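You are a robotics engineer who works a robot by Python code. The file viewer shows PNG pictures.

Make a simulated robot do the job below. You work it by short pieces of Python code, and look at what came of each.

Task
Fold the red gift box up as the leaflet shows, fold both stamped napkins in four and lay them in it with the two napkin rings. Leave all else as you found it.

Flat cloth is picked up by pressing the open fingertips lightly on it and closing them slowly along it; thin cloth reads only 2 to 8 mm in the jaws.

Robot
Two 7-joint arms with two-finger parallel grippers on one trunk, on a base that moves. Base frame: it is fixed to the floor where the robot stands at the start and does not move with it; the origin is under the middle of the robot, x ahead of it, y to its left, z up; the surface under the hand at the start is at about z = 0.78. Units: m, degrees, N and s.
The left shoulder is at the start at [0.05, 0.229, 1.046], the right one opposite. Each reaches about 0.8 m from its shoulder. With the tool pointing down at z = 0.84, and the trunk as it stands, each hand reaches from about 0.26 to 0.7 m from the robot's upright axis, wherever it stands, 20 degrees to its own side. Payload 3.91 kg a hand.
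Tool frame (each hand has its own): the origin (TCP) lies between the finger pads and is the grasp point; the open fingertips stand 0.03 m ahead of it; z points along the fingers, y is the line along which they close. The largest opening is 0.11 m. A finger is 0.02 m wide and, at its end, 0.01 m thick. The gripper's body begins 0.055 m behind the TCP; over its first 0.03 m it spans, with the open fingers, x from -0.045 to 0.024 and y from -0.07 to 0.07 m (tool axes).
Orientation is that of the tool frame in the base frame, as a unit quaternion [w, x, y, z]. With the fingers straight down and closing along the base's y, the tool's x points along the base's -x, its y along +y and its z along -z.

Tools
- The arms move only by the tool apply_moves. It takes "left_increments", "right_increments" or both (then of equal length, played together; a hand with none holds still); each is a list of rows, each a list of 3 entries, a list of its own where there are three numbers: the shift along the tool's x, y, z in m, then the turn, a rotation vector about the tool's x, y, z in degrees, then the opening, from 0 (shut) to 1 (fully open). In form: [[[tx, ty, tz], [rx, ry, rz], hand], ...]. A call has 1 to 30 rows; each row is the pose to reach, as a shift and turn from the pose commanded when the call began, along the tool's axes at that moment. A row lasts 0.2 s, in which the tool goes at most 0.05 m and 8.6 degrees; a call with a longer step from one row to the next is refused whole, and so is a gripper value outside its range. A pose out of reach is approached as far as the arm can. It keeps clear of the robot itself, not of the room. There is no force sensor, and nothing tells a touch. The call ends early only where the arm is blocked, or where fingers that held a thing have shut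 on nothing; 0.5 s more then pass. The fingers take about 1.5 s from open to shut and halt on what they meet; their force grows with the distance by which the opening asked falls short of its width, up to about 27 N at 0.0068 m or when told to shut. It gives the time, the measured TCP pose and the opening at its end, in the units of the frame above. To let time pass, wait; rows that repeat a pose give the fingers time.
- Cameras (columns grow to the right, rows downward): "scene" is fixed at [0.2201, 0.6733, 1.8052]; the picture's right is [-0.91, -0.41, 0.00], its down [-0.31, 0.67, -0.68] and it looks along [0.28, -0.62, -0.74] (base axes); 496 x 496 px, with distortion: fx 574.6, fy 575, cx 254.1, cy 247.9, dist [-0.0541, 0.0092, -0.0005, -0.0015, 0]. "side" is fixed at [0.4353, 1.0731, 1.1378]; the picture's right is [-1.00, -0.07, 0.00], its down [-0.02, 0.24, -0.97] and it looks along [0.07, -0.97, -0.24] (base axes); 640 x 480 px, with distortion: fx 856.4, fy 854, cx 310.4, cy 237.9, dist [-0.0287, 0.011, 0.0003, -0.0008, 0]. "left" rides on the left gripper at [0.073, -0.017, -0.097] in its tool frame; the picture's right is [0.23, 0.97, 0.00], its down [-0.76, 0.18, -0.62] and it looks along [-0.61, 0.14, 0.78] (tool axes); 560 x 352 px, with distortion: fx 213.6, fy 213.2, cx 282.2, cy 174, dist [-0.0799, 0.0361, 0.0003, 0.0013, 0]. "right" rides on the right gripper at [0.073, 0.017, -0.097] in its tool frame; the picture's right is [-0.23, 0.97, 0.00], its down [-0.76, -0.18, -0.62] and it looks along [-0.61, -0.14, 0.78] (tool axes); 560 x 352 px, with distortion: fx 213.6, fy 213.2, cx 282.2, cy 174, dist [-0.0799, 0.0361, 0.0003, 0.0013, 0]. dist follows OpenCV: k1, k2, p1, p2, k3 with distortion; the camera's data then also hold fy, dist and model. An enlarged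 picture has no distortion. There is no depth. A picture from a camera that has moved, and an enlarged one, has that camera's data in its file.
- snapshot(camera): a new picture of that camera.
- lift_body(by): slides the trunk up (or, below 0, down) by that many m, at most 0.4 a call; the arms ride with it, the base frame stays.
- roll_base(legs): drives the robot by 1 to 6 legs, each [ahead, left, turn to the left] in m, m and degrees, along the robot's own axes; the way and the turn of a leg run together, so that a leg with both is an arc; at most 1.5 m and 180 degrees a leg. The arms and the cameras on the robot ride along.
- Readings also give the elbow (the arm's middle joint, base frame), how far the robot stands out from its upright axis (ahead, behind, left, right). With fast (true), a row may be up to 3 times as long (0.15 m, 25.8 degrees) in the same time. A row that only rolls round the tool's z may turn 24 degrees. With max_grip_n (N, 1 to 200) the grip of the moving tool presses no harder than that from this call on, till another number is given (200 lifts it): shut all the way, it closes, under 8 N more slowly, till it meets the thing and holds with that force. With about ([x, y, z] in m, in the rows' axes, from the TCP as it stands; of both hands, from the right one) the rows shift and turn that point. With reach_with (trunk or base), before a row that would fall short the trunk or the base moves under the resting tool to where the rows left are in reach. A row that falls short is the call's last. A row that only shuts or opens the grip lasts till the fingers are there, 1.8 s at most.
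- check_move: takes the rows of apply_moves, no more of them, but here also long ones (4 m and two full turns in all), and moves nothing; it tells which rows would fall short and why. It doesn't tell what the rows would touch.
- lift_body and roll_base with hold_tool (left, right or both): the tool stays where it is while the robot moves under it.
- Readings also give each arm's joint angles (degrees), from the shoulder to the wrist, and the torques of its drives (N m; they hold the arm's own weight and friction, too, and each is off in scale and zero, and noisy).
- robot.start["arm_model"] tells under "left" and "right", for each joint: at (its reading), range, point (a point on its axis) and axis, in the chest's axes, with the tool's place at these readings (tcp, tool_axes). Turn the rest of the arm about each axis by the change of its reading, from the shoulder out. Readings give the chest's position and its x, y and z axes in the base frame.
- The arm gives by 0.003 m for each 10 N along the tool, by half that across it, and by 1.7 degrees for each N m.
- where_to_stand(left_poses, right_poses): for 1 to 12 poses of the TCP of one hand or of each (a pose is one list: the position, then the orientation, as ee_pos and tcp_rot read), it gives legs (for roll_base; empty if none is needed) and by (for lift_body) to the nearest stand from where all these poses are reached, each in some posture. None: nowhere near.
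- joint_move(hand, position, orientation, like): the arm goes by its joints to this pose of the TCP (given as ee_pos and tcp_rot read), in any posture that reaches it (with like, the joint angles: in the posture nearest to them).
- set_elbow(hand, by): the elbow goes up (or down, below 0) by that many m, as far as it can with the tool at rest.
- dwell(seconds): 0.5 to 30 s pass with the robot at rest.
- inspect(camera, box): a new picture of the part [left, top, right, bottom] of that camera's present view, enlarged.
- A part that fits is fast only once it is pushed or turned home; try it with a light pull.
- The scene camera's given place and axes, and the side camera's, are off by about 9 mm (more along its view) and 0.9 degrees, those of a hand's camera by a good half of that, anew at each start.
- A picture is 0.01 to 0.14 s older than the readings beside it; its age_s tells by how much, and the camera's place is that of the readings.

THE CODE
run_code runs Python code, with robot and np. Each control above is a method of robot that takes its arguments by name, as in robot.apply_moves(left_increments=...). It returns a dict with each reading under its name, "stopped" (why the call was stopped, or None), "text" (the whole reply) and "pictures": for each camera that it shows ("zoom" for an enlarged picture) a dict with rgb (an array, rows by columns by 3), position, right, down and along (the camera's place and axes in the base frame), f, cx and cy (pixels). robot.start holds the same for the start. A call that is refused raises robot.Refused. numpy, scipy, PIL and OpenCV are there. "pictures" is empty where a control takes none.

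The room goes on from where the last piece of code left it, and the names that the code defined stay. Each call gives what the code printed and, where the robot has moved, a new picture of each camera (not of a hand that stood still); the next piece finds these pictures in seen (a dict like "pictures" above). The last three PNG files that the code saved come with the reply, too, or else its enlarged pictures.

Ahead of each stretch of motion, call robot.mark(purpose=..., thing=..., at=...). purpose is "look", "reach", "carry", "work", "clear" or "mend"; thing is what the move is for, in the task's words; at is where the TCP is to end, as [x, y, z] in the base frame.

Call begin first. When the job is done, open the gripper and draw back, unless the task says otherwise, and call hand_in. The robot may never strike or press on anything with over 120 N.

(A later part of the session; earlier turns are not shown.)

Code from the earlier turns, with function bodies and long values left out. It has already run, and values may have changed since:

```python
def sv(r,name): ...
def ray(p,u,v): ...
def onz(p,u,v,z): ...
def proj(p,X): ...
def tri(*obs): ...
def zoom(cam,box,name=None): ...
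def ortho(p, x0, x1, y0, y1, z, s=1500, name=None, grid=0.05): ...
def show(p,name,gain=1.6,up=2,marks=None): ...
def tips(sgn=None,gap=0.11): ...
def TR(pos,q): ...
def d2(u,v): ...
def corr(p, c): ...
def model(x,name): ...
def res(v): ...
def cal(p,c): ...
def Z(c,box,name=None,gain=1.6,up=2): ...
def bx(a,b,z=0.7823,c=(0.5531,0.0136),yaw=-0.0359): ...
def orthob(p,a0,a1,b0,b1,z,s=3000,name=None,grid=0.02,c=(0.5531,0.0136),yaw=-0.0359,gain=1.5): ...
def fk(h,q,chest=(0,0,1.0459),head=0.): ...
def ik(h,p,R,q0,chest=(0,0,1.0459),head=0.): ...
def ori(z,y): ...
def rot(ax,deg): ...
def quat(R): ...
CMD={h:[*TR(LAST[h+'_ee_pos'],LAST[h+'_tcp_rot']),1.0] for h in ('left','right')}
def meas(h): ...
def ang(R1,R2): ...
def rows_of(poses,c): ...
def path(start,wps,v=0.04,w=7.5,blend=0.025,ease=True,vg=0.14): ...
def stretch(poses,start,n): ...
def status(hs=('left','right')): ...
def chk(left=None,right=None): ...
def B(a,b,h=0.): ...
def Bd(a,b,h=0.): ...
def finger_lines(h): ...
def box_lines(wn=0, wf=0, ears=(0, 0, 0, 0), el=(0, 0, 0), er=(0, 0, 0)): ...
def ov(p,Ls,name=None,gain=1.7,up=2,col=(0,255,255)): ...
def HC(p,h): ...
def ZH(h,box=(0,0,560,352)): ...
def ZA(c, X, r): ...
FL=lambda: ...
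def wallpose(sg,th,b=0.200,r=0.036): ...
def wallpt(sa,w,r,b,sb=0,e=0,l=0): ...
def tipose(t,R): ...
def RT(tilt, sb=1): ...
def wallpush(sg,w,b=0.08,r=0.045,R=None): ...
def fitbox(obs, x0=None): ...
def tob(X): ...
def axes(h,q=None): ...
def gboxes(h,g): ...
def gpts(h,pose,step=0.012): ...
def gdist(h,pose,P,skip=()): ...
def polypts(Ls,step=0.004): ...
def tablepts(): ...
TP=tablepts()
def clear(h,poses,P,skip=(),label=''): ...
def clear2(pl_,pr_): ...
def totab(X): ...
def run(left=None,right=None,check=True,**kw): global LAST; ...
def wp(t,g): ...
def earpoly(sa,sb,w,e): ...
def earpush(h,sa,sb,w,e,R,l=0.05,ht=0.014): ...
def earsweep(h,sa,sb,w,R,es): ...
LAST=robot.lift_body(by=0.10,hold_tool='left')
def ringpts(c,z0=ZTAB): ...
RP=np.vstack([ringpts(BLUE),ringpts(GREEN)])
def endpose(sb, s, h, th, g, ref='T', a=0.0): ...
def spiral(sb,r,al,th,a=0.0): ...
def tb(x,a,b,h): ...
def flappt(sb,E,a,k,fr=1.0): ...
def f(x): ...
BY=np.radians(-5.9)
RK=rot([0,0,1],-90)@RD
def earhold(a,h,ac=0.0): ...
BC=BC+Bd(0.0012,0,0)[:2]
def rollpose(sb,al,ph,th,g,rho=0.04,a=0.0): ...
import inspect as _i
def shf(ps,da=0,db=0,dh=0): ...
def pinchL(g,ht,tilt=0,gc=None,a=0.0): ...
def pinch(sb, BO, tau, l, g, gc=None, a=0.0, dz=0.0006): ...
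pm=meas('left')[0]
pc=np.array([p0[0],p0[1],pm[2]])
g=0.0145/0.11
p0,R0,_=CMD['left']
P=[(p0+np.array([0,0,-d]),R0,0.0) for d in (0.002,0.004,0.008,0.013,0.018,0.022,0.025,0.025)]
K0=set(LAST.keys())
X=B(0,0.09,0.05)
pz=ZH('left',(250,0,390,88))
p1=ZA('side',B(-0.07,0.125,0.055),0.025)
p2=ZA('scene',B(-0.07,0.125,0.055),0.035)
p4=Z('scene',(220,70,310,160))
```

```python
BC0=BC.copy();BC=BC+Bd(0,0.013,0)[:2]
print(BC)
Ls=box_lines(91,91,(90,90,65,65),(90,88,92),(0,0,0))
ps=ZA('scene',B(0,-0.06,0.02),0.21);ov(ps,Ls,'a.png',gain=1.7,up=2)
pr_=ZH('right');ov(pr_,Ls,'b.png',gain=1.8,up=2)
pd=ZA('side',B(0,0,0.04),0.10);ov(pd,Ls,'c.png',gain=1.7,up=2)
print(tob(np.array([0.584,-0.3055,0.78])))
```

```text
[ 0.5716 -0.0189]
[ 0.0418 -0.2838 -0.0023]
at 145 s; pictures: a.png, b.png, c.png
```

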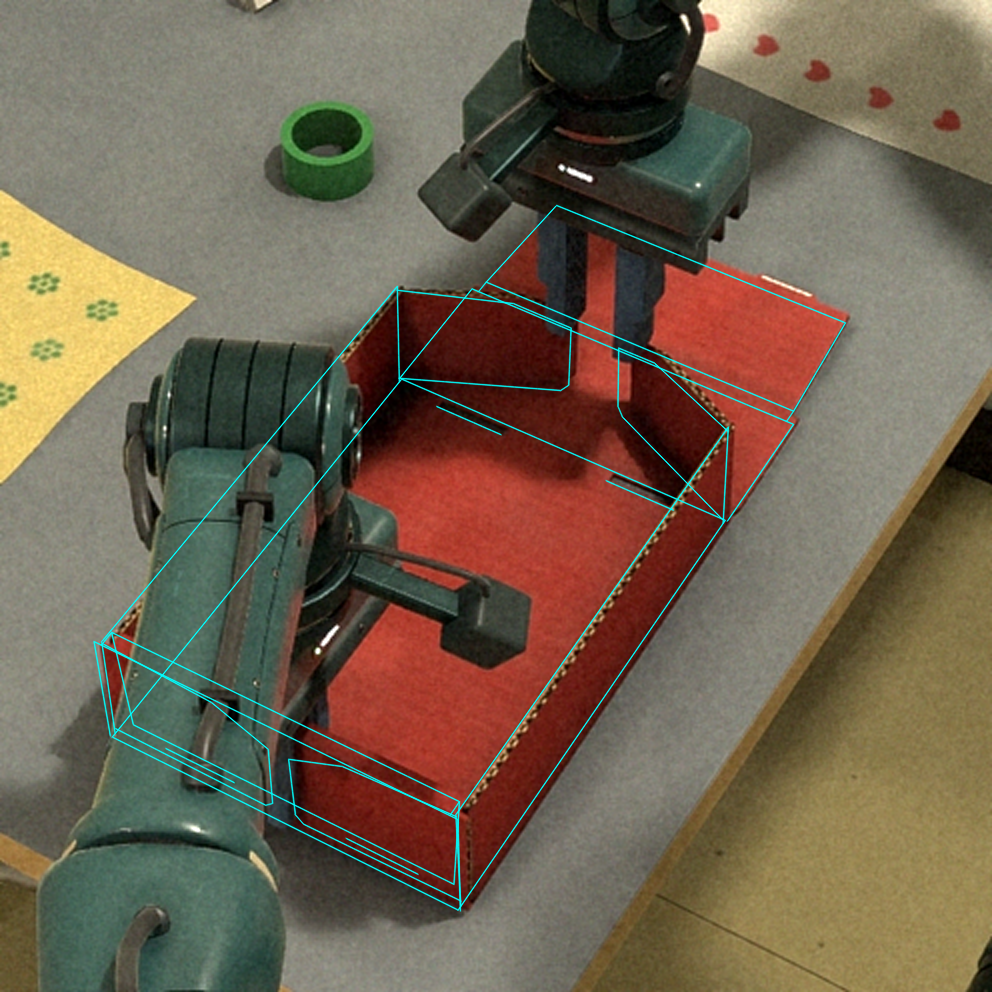

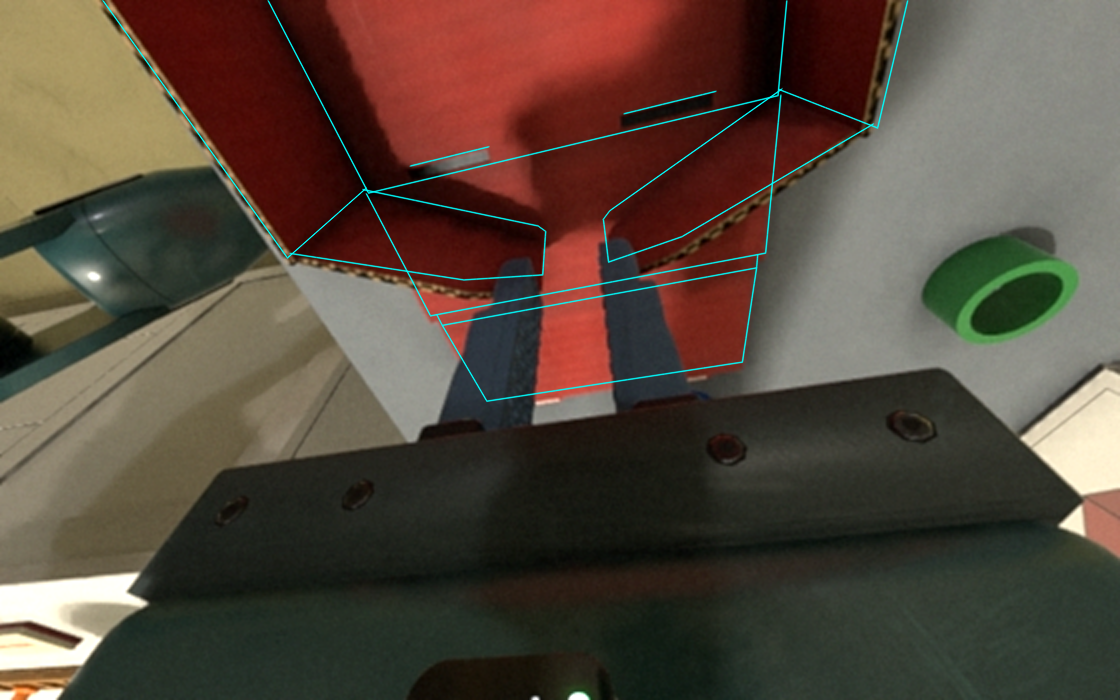

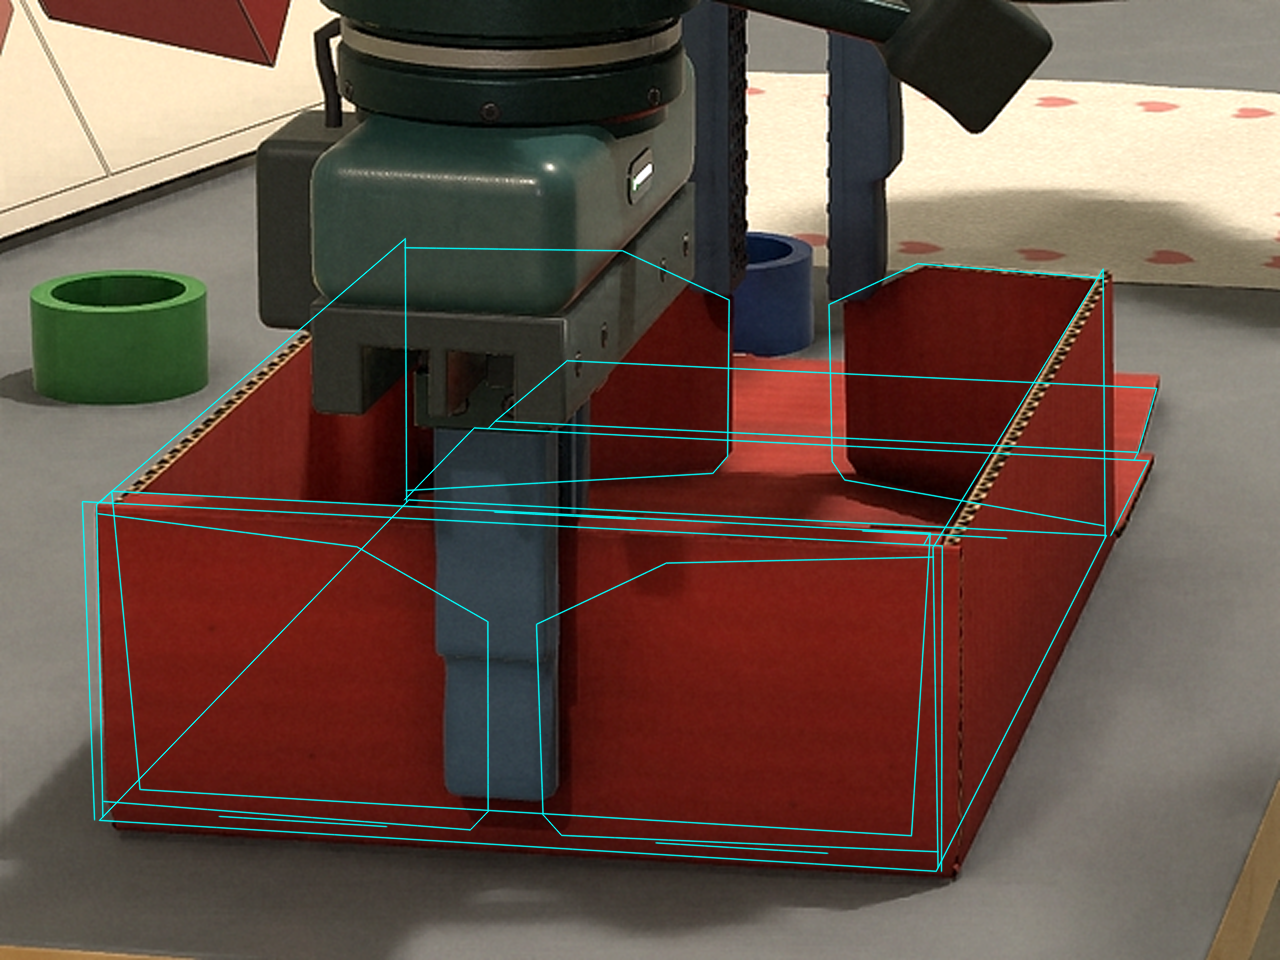

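```python
BC=BC+Bd(-0.0025,-0.0025,0)[:2];BY=BY+np.radians(0.5)
print(BC,np.degrees(BY),tob(meas('left')[0]),tob(meas('right')[0]))
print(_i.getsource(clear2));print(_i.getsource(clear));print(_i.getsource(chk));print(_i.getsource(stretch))
dd=lambda t:np.array([-np.cos(np.radians(t)),np.sin(np.radians(t))])
def flappinch(al,th,g=0.0,rho=0.033,back=0.0,up=0.0):
    P=np.array([0,-0.0012])+0.064*dd(al)+0.007*dd((al+th)/2)+(rho+back)*dd(th)
    P=P+up*np.array([np.sin(np.radians(th)),np.cos(np.radians(th))])
    return endpose(-1,P[0],P[1],th,g)
def earL(s,h,lean,g=0.04):
    R=rot(Bd(1,0,0),-lean)@RK
    return (*tipose(B(0,-0.113+s,h),R),g/0.11)
for nm,pl,pr in (('desc',earL(-0.052,0.03,20),flappinch(4,42)),('in',earL(0.008,0.003,10),flappinch(4,42)),('up',earL(0.008,0.003,10),flappinch(55,58)),('stick',earL(0.008,0.003,10),rollpose(-1,58,26,21,0.058,0.043)[0])):
    print(nm,clear2(pl,pr))
```

```text
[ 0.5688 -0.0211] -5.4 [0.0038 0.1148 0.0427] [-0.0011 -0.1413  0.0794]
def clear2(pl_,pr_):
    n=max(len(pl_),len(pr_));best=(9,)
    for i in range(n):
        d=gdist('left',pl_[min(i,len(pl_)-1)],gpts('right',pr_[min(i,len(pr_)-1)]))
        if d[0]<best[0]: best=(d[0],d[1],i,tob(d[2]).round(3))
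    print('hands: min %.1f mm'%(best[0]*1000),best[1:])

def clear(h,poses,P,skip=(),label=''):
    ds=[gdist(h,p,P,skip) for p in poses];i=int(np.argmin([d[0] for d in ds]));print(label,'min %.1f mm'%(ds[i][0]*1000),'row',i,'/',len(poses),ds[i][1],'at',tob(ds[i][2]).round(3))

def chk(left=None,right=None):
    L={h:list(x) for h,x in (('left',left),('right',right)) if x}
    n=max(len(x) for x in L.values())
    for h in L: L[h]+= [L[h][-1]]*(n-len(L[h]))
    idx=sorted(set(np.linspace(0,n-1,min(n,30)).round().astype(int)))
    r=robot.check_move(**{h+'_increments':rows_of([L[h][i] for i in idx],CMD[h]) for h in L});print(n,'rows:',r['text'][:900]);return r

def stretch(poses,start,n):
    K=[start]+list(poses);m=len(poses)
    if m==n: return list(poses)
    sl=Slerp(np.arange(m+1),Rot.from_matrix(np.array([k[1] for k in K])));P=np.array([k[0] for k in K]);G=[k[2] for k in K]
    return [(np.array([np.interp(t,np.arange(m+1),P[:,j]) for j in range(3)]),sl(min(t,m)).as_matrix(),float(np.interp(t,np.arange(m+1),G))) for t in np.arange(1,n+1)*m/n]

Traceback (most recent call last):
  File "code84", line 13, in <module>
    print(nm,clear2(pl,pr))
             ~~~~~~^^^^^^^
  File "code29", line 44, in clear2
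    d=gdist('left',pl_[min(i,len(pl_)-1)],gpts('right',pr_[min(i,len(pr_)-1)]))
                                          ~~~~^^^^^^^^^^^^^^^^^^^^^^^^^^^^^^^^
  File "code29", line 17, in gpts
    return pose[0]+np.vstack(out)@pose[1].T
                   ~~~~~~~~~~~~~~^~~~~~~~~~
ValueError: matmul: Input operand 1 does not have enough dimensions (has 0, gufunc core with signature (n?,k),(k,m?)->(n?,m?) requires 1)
at 145 s; pictures: none, as the robot has not moved
```

```python
for nm,pl,pr in (('desc',earL(-0.052,0.03,20),flappinch(4,42)),('in',earL(0.008,0.003,10),flappinch(4,42)),('up',earL(0.008,0.003,10),flappinch(55,58)),('stick',earL(0.008,0.003,10),rollpose(-1,58,26,21,0.058,0.043)[0])):
    print(nm,end=' ');clear2([pl],[pr]);chk(left=[pl],right=[pr])
pL0=np.array([CMD['left'][0][0],CMD['left'][0][1],meas('left')[0][2]]);RL0=CMD['left'][1]
def tiltL(be):
    Q=rot(Bd(1,0,0),-be);c=B(0,0.1143+0.003,-0.0023)
    return (c+Q@(pL0-c),Q@RL0,0.0)
pre=endpose(-1,-0.142,0.072,42,0.042)
via=endpose(-1,-0.135,0.10,50,0.042)
up=(CMD['right'][0]+Bd(0,-0.015,0.04),rot((0,0,1),8)@RK,0.03/0.11)
PR=path(CMD['right'],[(CMD['right'][0]+Bd(0,0,0.012),RK,None,0.02),up,via,pre],w=8)
PL=path(CMD['left'],[(pL0,RL0,0.0,0.006)],ease=False)
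PL+=[PL[-1]]*(len(PR)-len(PL)-7);PL+=path(PL[-1],[tiltL(6.5)],w=1.3)
print(len(PL),len(PR));chk(left=PL,right=PR)
for i,p in enumerate(PR): print(i,tob(p[0]+0.03*p[1][:,2]).round(3),round(ang(p[1],RK)),round(ang(PL[min(i,len(PL)-1)][1],RL0),1))
clear('right',PR,RP,label='rings');clear('right',PR,TP,label='table');clear2(PL,PR)
```

```text
desc hands: min 27.2 mm ('tip+', 0, array([ 0.011, -0.2  ,  0.036]))
1 rows: every row is in reach
in hands: min 89.6 mm ('tip+', 0, array([ 0.011, -0.2  ,  0.036]))
1 rows: every row is in reach
up hands: min 29.2 mm ('side', 0, array([ 0.011, -0.162,  0.091]))
1 rows: every row is in reach
stick hands: min 23.2 mm ('side', 0, array([ 0.01 , -0.155,  0.112]))
1 rows: every row is in reach
16 16
16 rows: every row is in reach
0 [ 0.    -0.141  0.054] 0 0.0
1 [ 0.    -0.149  0.074] 5 0.0
2 [ 0.001 -0.155  0.082] 12 0.0
3 [ 0.002 -0.163  0.087] 19 0.0
4 [ 0.003 -0.176  0.089] 27 0.0
5 [ 0.003 -0.184  0.09 ] 35 0.0
6 [ 0.004 -0.191  0.091] 42 0.0
7 [ 0.004 -0.199  0.092] 50 0.0
8 [ 0.004 -0.207  0.093] 57 0.0
9 [ 0.004 -0.214  0.094] 65 0.4
10 [ 0.003 -0.222  0.096] 73 1.4
11 [ 0.002 -0.233  0.097] 80 2.6
12 [ 0.001 -0.243  0.095] 88 3.9
13 [ 0.   -0.25  0.09] 96 5.1
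14 [-0.    -0.253  0.081] 99 6.1
15 [-0.    -0.255  0.072] 100 6.5
rings min 28.7 mm row 15 / 16 tip- at [ 0.02  -0.281  0.022]
table min 50.9 mm row 15 / 16 tip- at [ 0.007 -0.272 -0.002]
hands: min 90.6 mm ('body', 0, array([-0.001, -0.039,  0.172]))
at 145 s; pictures: scene, side
```

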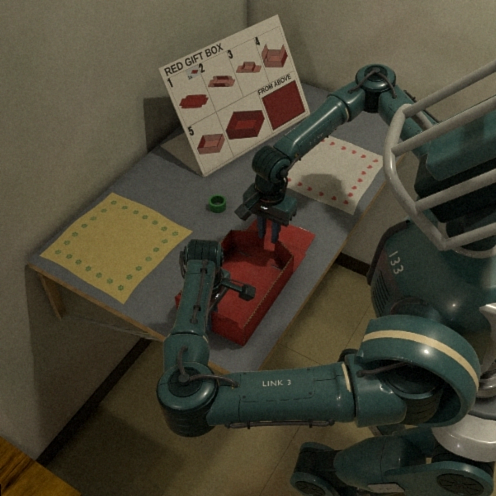

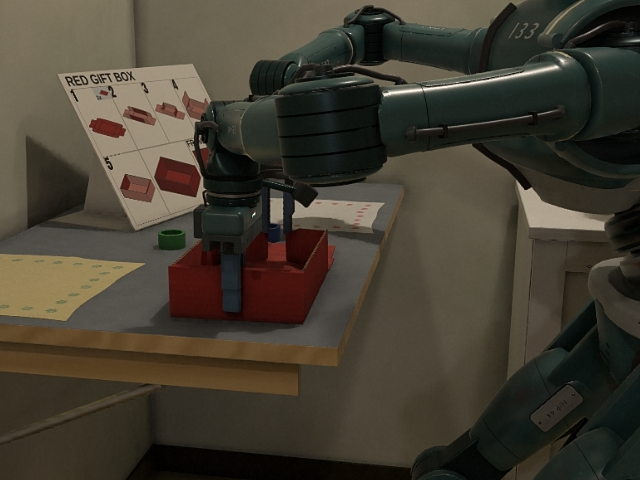

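```python
robot.mark(purpose='reach',thing='right end flap of the gift box',at=list(map(float,PR[-1][0])))
run(left=PL,right=PR);status()
def tiltlines(Ls,be):
    Q=rot(Bd(1,0,0),-be);c=B(0,0.1143,-0.0023)
    return [c+(np.array(L)-c)@Q.T for L in Ls]
Ls=tiltlines(box_lines(88,88,(90,90,68,68),(90,88,92),(0,0,0)),6.5)
ps=ZA('scene',B(0,-0.12,0.04),0.17);ov(ps,Ls+FL(),'a.png',gain=1.7,up=2)
pr_=ZH('right');ov(pr_,Ls,'b.png',gain=1.8,up=2)
pd=ZA('side',B(0,0,0.05),0.11);ov(pd,Ls,'c.png',gain=1.7,up=2)
```

```text
left pos [0.583  0.0975 0.8251] err mm [-0.6 -0.1  0.1] ang 0.3 gap 0.0086 q [82.1, 33.8, -91.2, 100.0, 85.5, -79.6, 60.1] tq [17.9, -0.24, 6.93, 0.41, 0.17, 0.1, 0.08] elb [0.4459, 0.386, 1.0388]
right pos [ 0.5422 -0.2973  0.8751] err mm [-0.5 -0.1  0.7] ang 0.3 gap 0.041 q [80.2, 80.8, -92.5, 102.8, -46.2, 61.5, -169.5] tq [8.24, 3.49, 6.0, 1.63, 0.59, -0.11, 0.15] elb [0.2498, -0.5321, 1.064]
t 148.9 chest [0.1307, 0.0, 1.0767] base [0.1315, 0.002, -0.0]
at 149 s; pictures: scene, right, left, side, a.png, b.png, c.png
```

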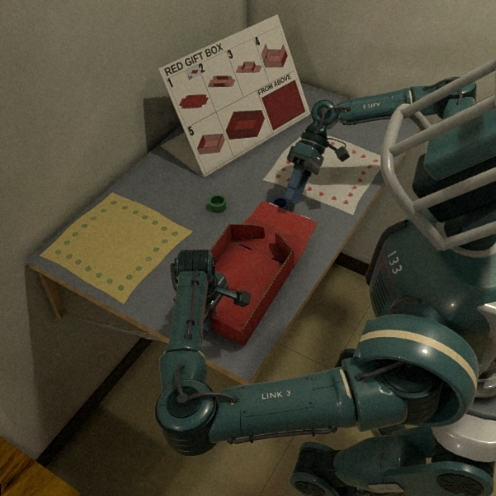

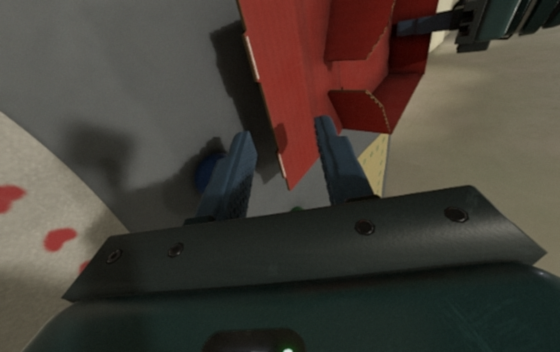

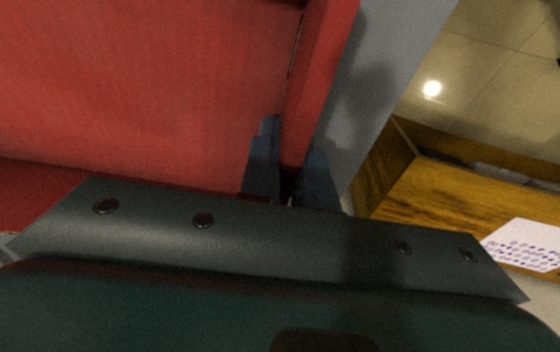

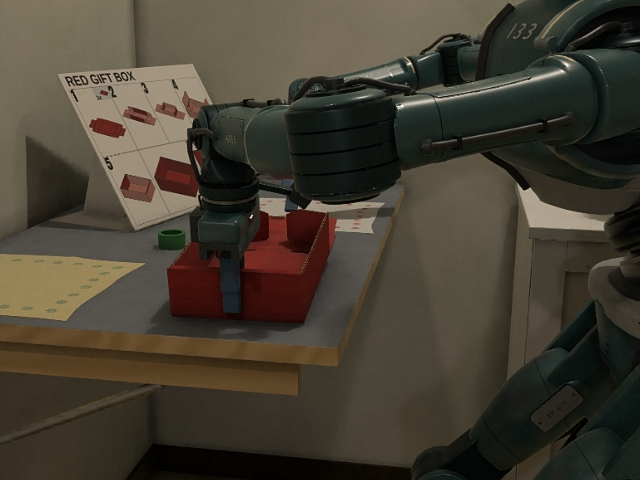

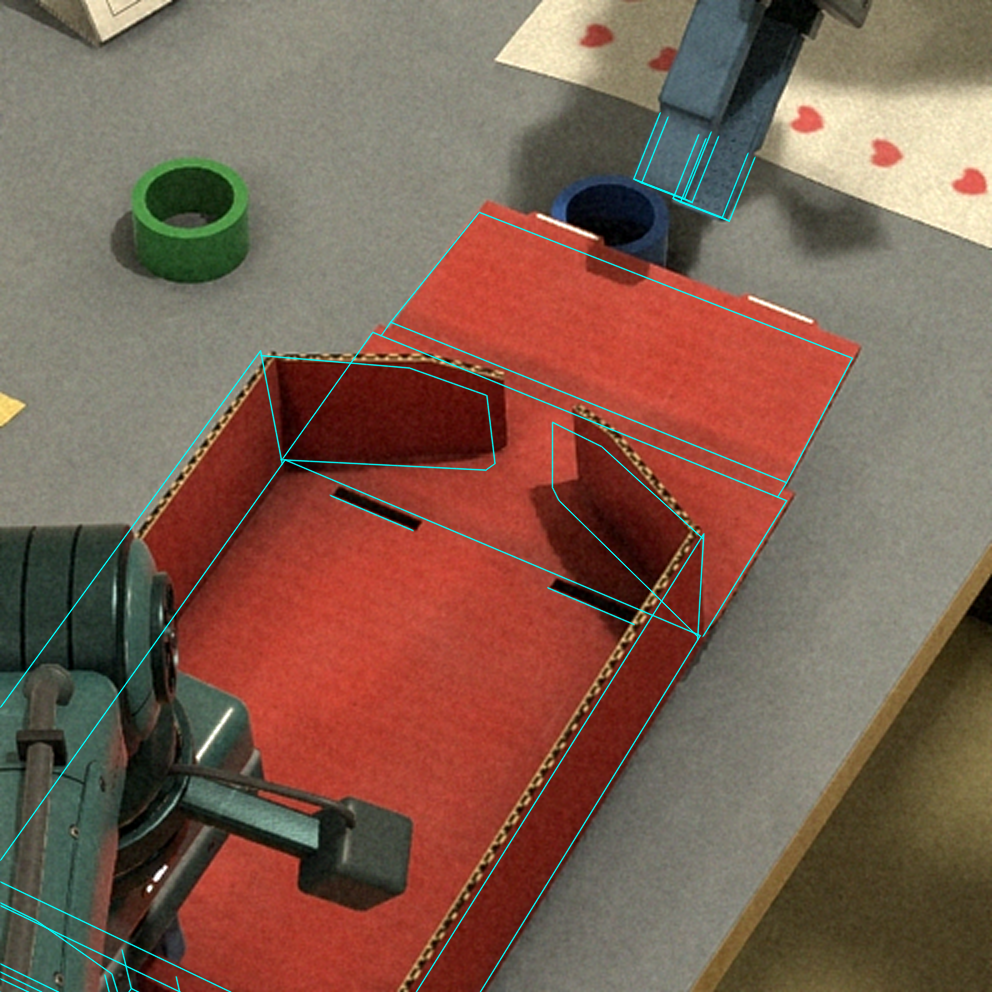

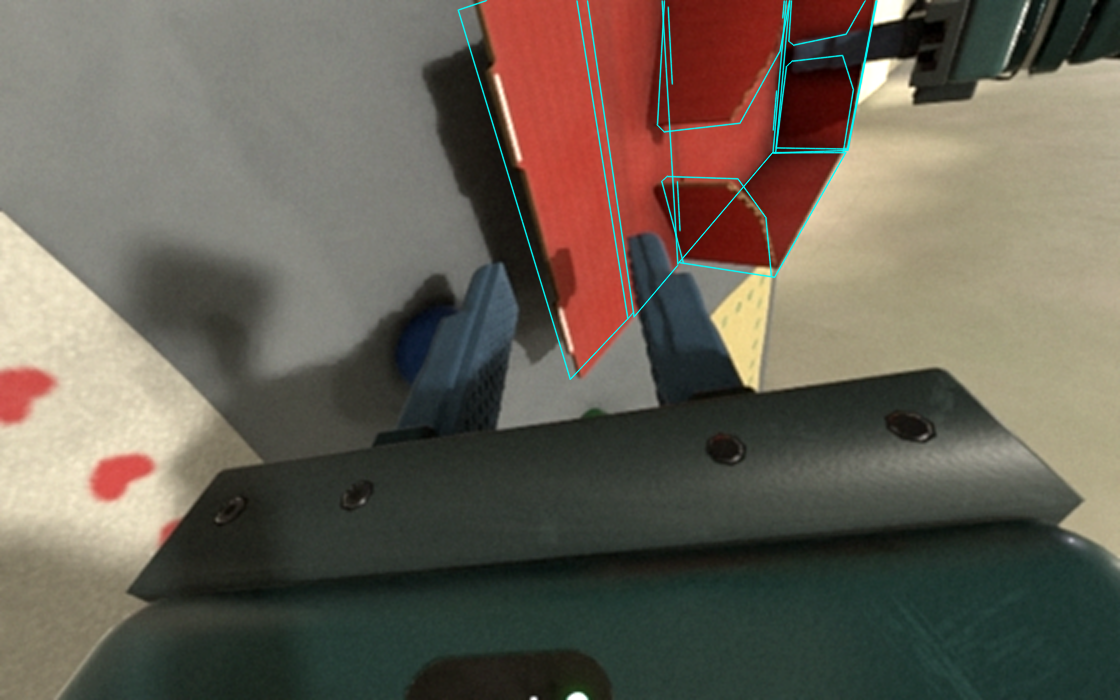

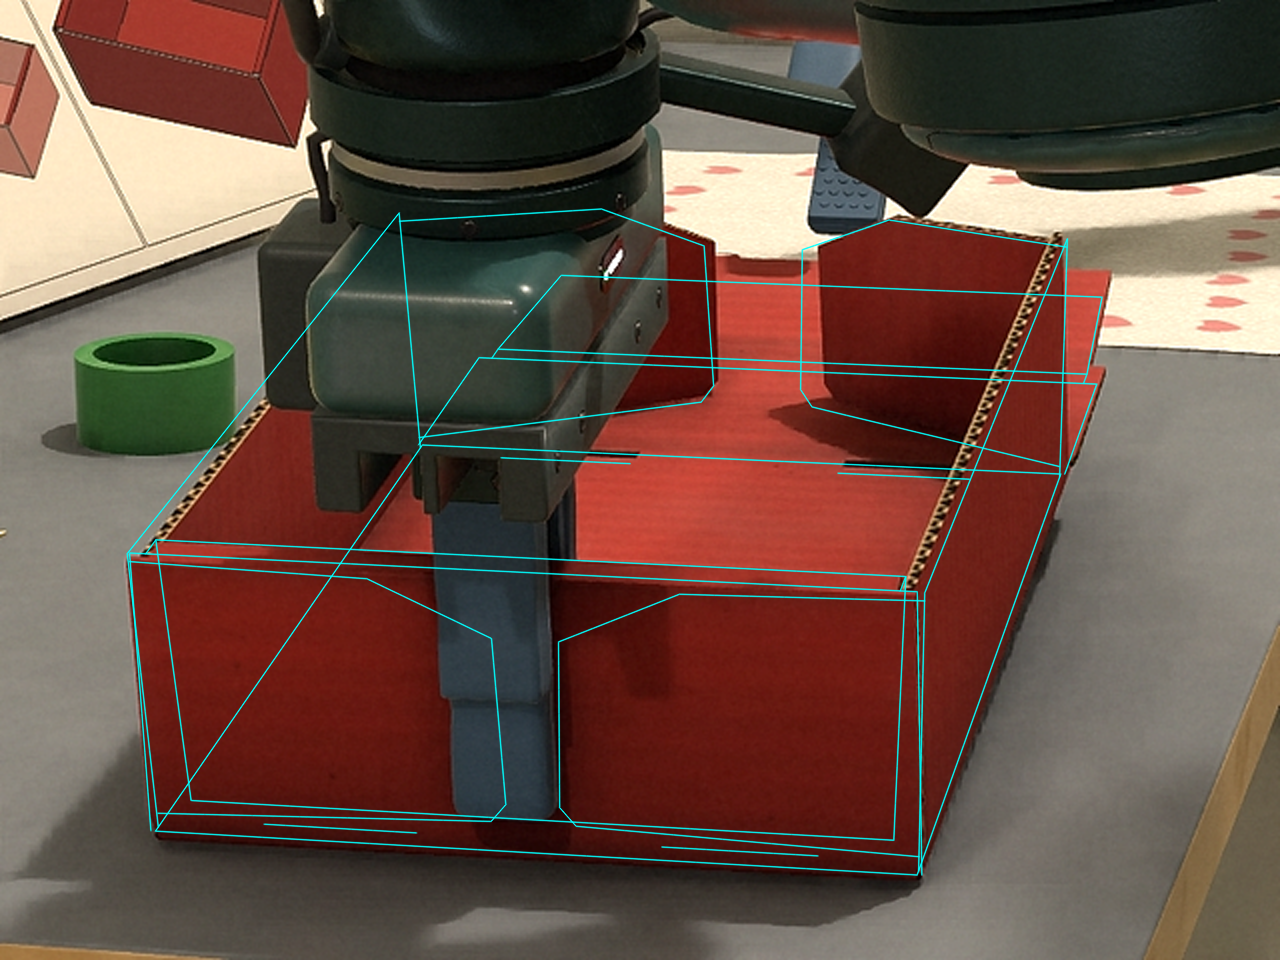

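```python
print([ (j['range']) for j in robot.start['arm_model']['right']['joints']] if 'joints' in robot.start['arm_model']['right'] else robot.start['arm_model']['right'].keys())
OFR=Bd(0,-0.002,0)
def oR(p): return (p[0]+OFR,p[1],p[2])
strad=oR(endpose(-1,-0.1055,0.036,42,0.036))
fin=oR(flappinch(2.5,42))
PR=path(CMD['right'],[strad+(0.018,)],ease=True)
n0=len(PR)
PR+=[(p[0],p[1],0.0) for p in stretch([fin],strad,8)]+[fin]
PL=[CMD['left']]*(n0+1)+stretch([tiltL(b) for b in (5.5,4,2.5,1,0)],CMD['left'],7)
print(len(PR),len(PL));clear('right',PR,RP,label='rings');clear('right',PR,TP,label='table')
robot.mark(purpose='reach',thing='right end flap of the gift box',at=list(map(float,PR[-1][0])))
run(left=PL,right=PR,max_grip_n=15);status()
Ls=box_lines(91,91,(90,90,60,60),(90,88,92),(2.5,20,19.5))
ps=ZA('scene',B(0,-0.12,0.04),0.17);ov(ps,Ls+FL(),'a.png',gain=1.7,up=2)
pr_=ZH('right');ov(pr_,Ls,'b.png',gain=1.8,up=2)
pd=ZA('side',B(0,0,0.05),0.11);ov(pd,Ls,'c.png',gain=1.7,up=2)
```

```text
dict_keys(['at', 'range', 'point', 'axis', 'slides', 'tcp', 'tool_axes'])
14 13
rings min 14.3 mm row 4 / 14 mid- at [ 0.024 -0.269  0.022]
table min 17.5 mm row 4 / 14 tip- at [ 0.008 -0.236 -0.002]
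left pos [0.5823 0.0921 0.825 ] err mm [-0.8 -0.4  0. ] ang 0.5 gap 0.009 q [84.0, 29.5, -93.4, 98.8, 83.3, -84.5, 63.8] tq [19.25, -0.1, 7.76, 0.63, 0.24, 0.03, 0.12] elb [0.4579, 0.3648, 1.046]
right pos [ 0.5461 -0.2521  0.83  ] err mm [-0.9  0.2  1.3] ang 0.4 gap 0.0025 q [78.8, 74.8, -98.9, 104.2, -47.3, 51.0, -169.6] tq [8.16, 2.93, 4.71, 1.72, 0.15, 0.12, 0.17] elb [0.28, -0.5229, 1.0531]
t 152.4 chest [0.1306, 0.0001, 1.0761] base [0.1315, 0.002, -0.0]
at 152 s; pictures: scene, right, left, side, a.png, b.png, c.png
```

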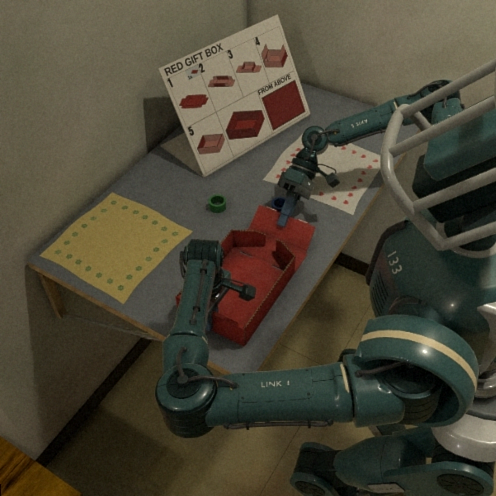

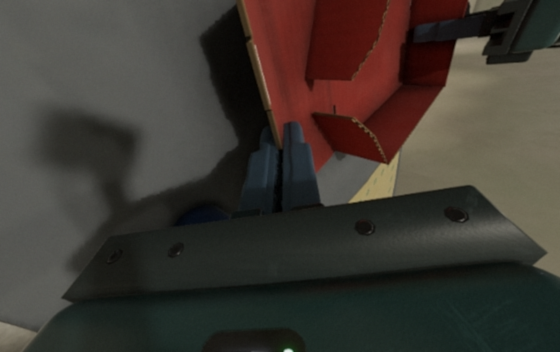

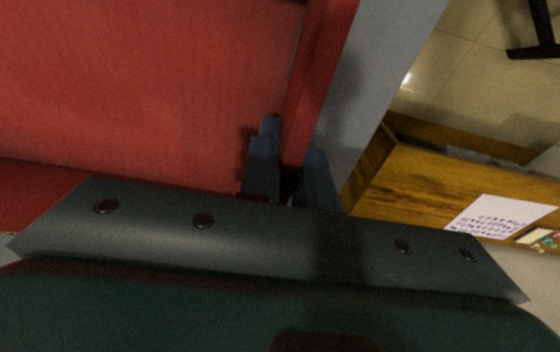

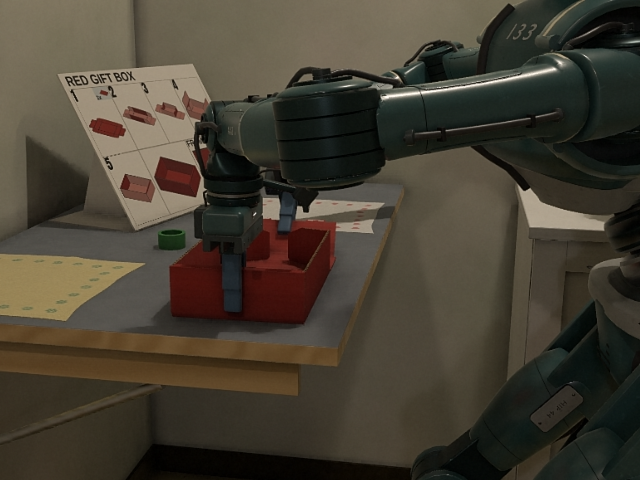

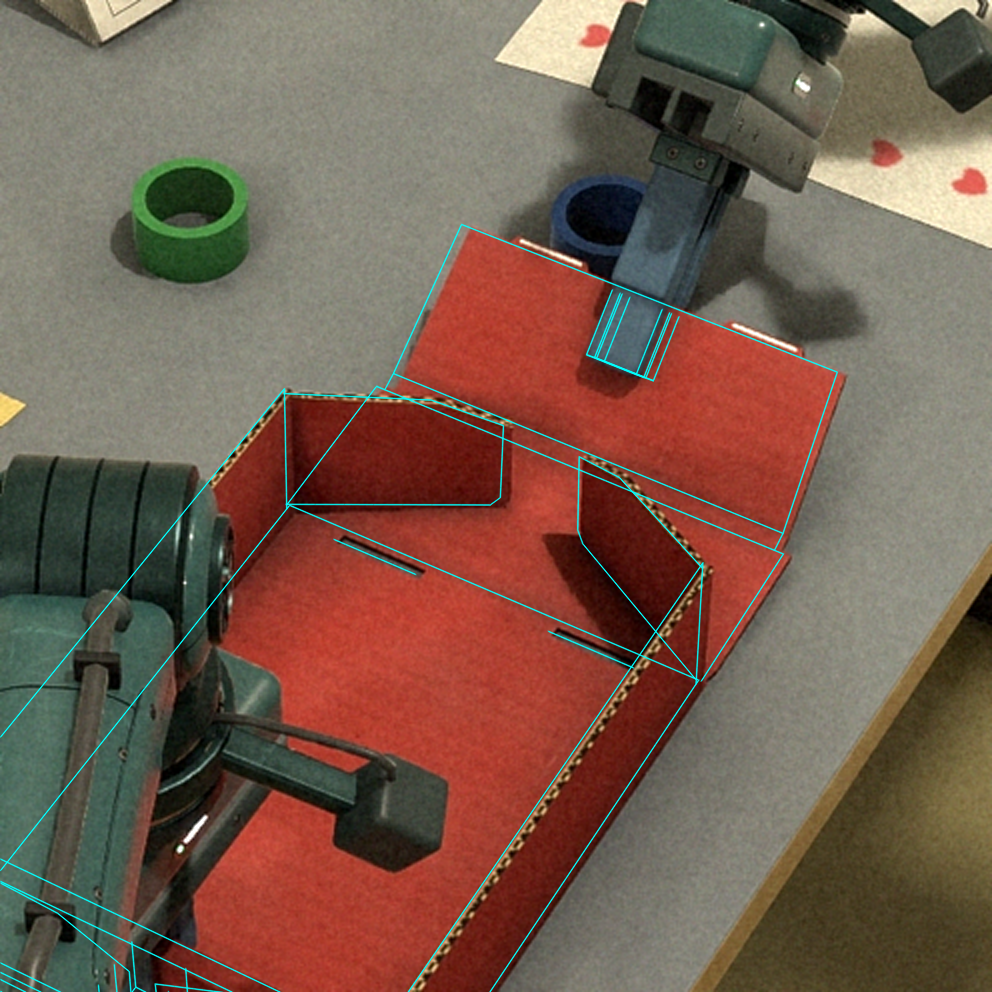

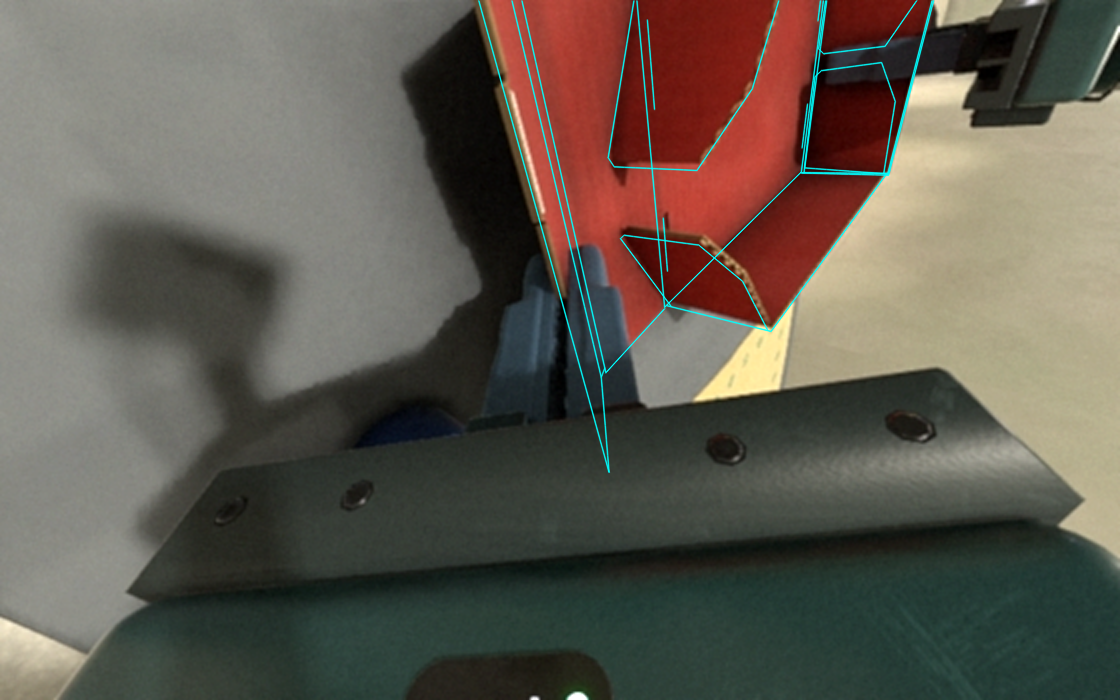

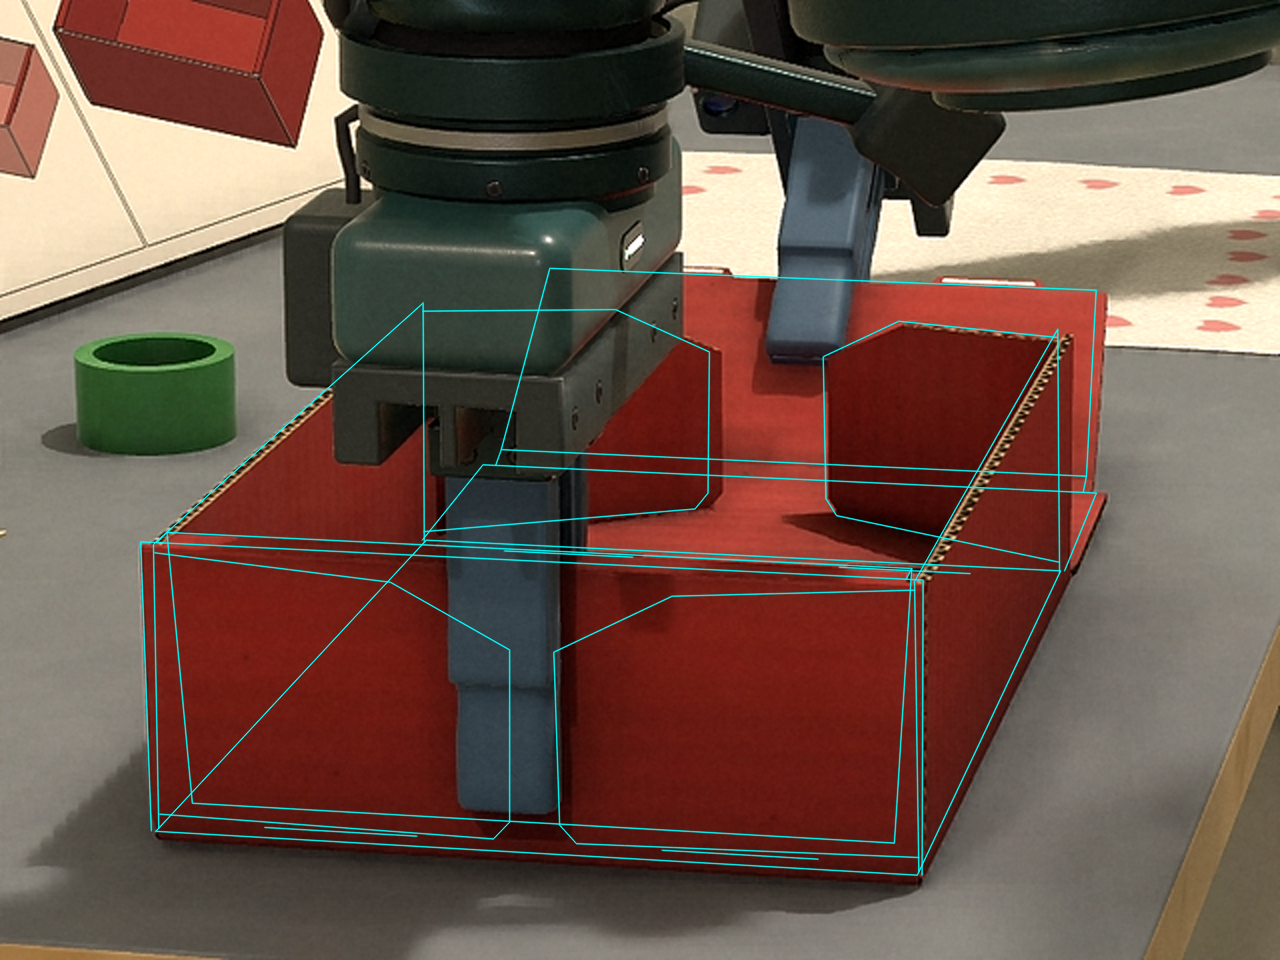

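```python
BC=BC+Bd(-0.001,0,0)[:2];BY=BY-np.radians(0.5)
pz=ZH('right',(372,30,466,89));ov(pz,[],'a.png',gain=2.6,up=2)
pz2=ZH('right',(372,0,466,59));ov(pz2,[],'b.png',gain=2.6,up=2)
pz3=ZH('right',(225,20,385,120));ov(pz3,[],'c.png',gain=2.0,up=2)
print(robot.start['arm_model']['right']['range'],robot.start['arm_model']['left']['range'])
```

```text
[[-66.0, 170.0], [-23.0, 147.0], [-147.0, 147.0], [2.0, 144.0], [-164.0, 164.0], [-115.0, 115.0], [-172.0, 172.0]] [[-66.0, 170.0], [-23.0, 147.0], [-147.0, 147.0], [2.0, 144.0], [-164.0, 164.0], [-115.0, 115.0], [-172.0, 172.0]]
at 152 s; pictures: a.png, b.png, c.png
```

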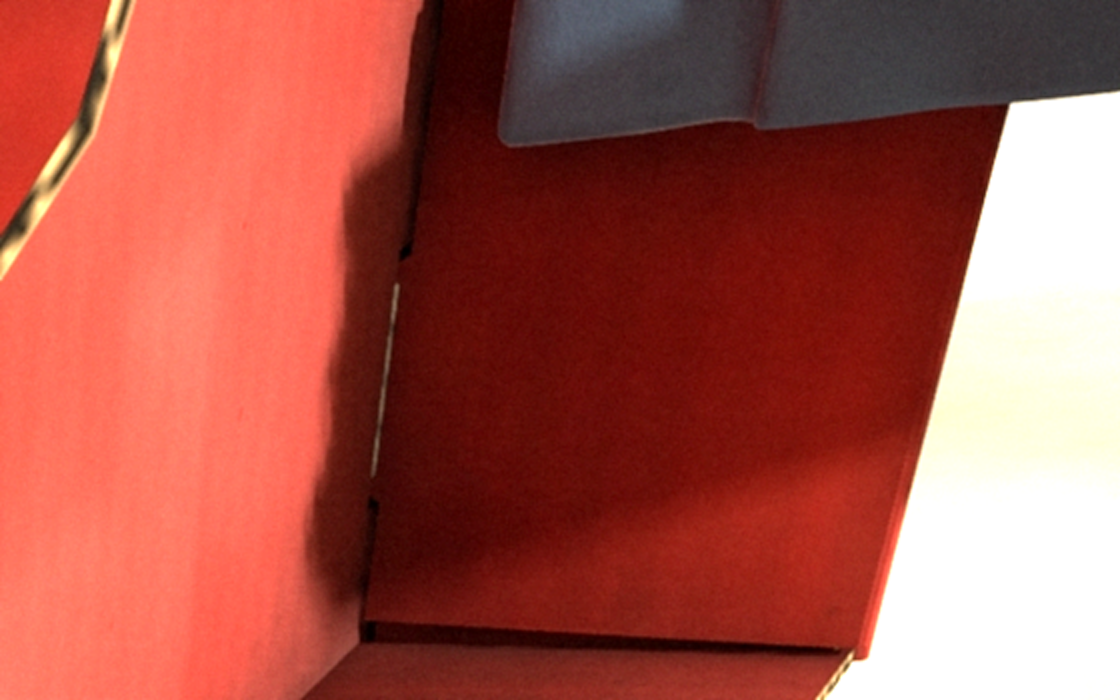

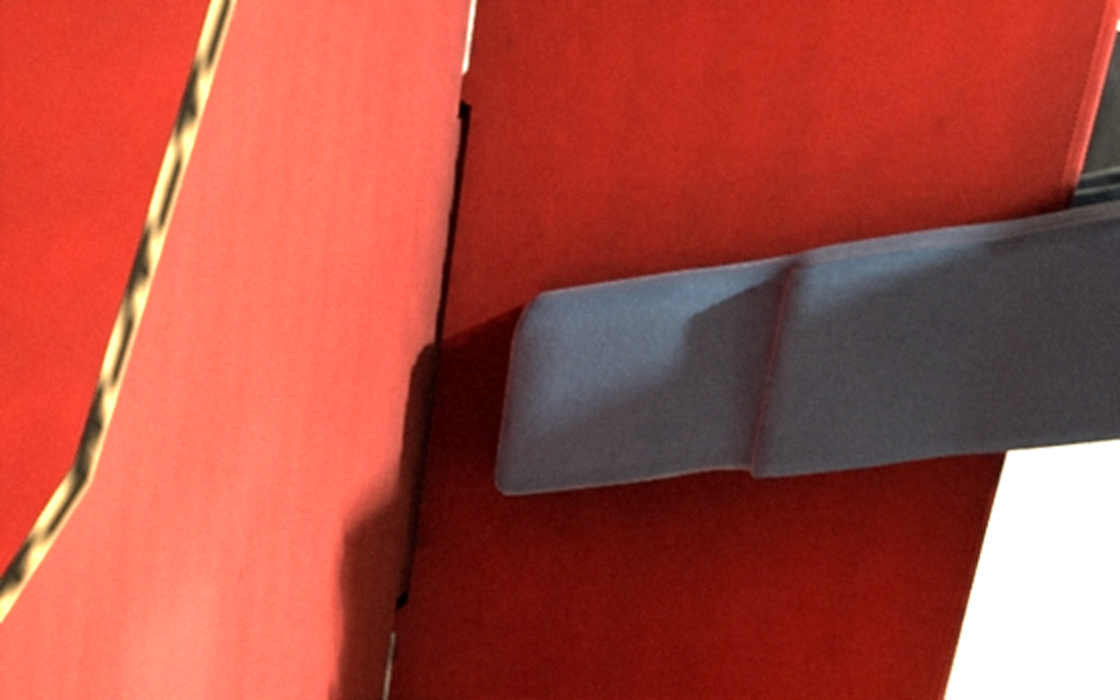

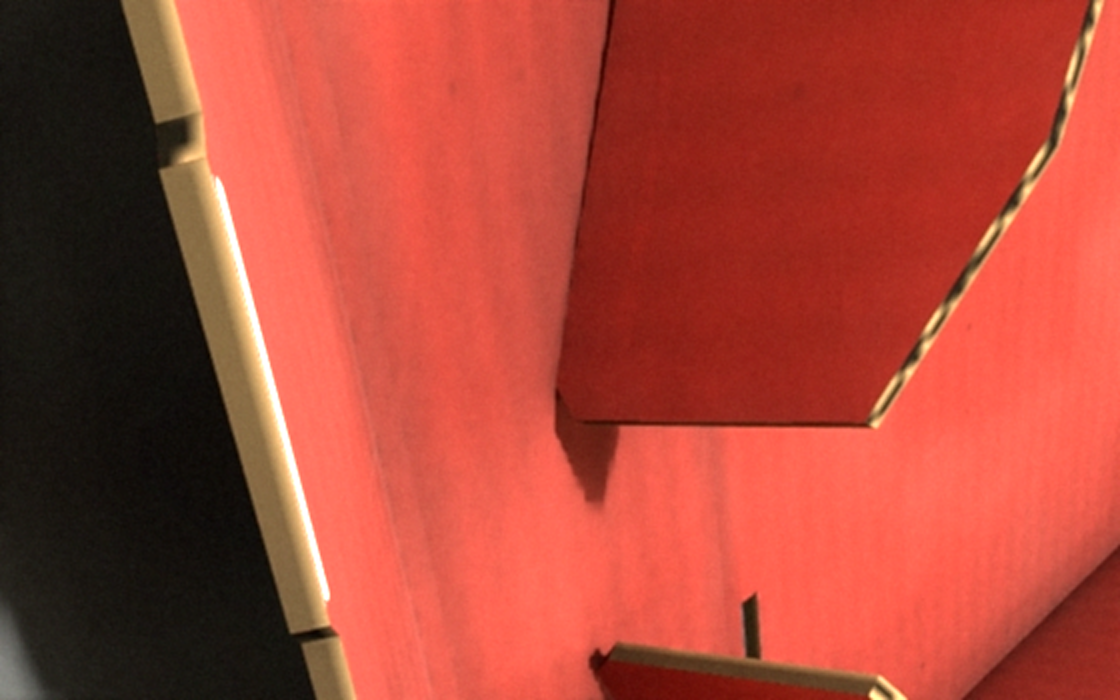

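```python
OFL=Bd(0,0.0045,0.0)   # told minus true, left hand, at this end
cb=tob(pL0);print(cb)
g=0.03/0.11
def Lp(b,ht,g=g,a=0.0): return (B(a,b,ht+0.0306),RL0,g)
bw=cb[1]  # told centre of the wall
bp=bw-0.0005-0.026
CMD['left'][2]=0.009/0.11
PL=[Lp(bw,0.012,0.02/0.11,cb[0]),Lp(bw,0.014,g,cb[0])]+path(Lp(bw,0.014,g,cb[0]),[Lp(bw,0.068),Lp(bw-0.012,0.078),Lp(bp,0.076),Lp(bp,0.067)+(0.01,),Lp(bp,0.053)+(0.005,)],v=0.03,blend=0.006)
PL+=[PL[-1]]
for p in PL: print(tob(p[0]).round(4)-[0,0,0.0306],end=';')
robot.mark(purpose='work',thing='rim of the gift box, left end',at=list(map(float,PL[-1][0])))
run(left=PL,max_grip_n=200);status();print([k for k in LAST.keys() if k not in K0])
pz=ZH('right',(372,30,466,89));ov(pz,[],'a.png',gain=2.6,up=2)
pz2=ZH('right',(372,0,466,59));ov(pz2,[],'b.png',gain=2.6,up=2)
p1=ZA('side',B(-0.07,0.115,0.055),0.025);ov(p1,[], 'c.png',gain=2.0,up=2)
```

```text
[0.0035 0.1145 0.0427]
[0.0035 0.1145 0.012 ];[0.0035 0.1145 0.014 ];[0.003  0.1145 0.0219];[0.0015 0.1145 0.0448];[0.     0.1116 0.0702];[-0.      0.0909  0.076 ];[-0.     0.088  0.069];[-0.      0.088   0.0633];[-0.      0.088   0.0582];[-0.      0.088   0.0543];[-0.     0.088  0.053];[-0.     0.088  0.053];left pos [0.5757 0.0652 0.875 ] err mm [-1.2 -1.3  9.1] ang 0.7 gap 0.0302 q [89.4, 25.5, -90.9, 98.7, 88.7, -89.2, 67.2] tq [10.38, -0.45, 1.03, -0.57, -0.13, 0.54, 0.11] elb [0.4691, 0.345, 1.0701]
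right pos [ 0.5458 -0.2521  0.8301] err mm [-1.2  0.2  1.4] ang 0.4 gap 0.0025 q [79.1, 74.8, -98.9, 104.2, -47.4, 51.2, -169.2] tq [6.86, 3.48, 4.35, 2.42, 0.26, 0.47, 0.08] elb [0.2798, -0.5232, 1.0509]
t 155.2 chest [0.1298, 0.0, 1.0732] base [0.1315, 0.002, -0.0]
[]
at 155 s; pictures: scene, left, side, a.png, b.png, c.png
```

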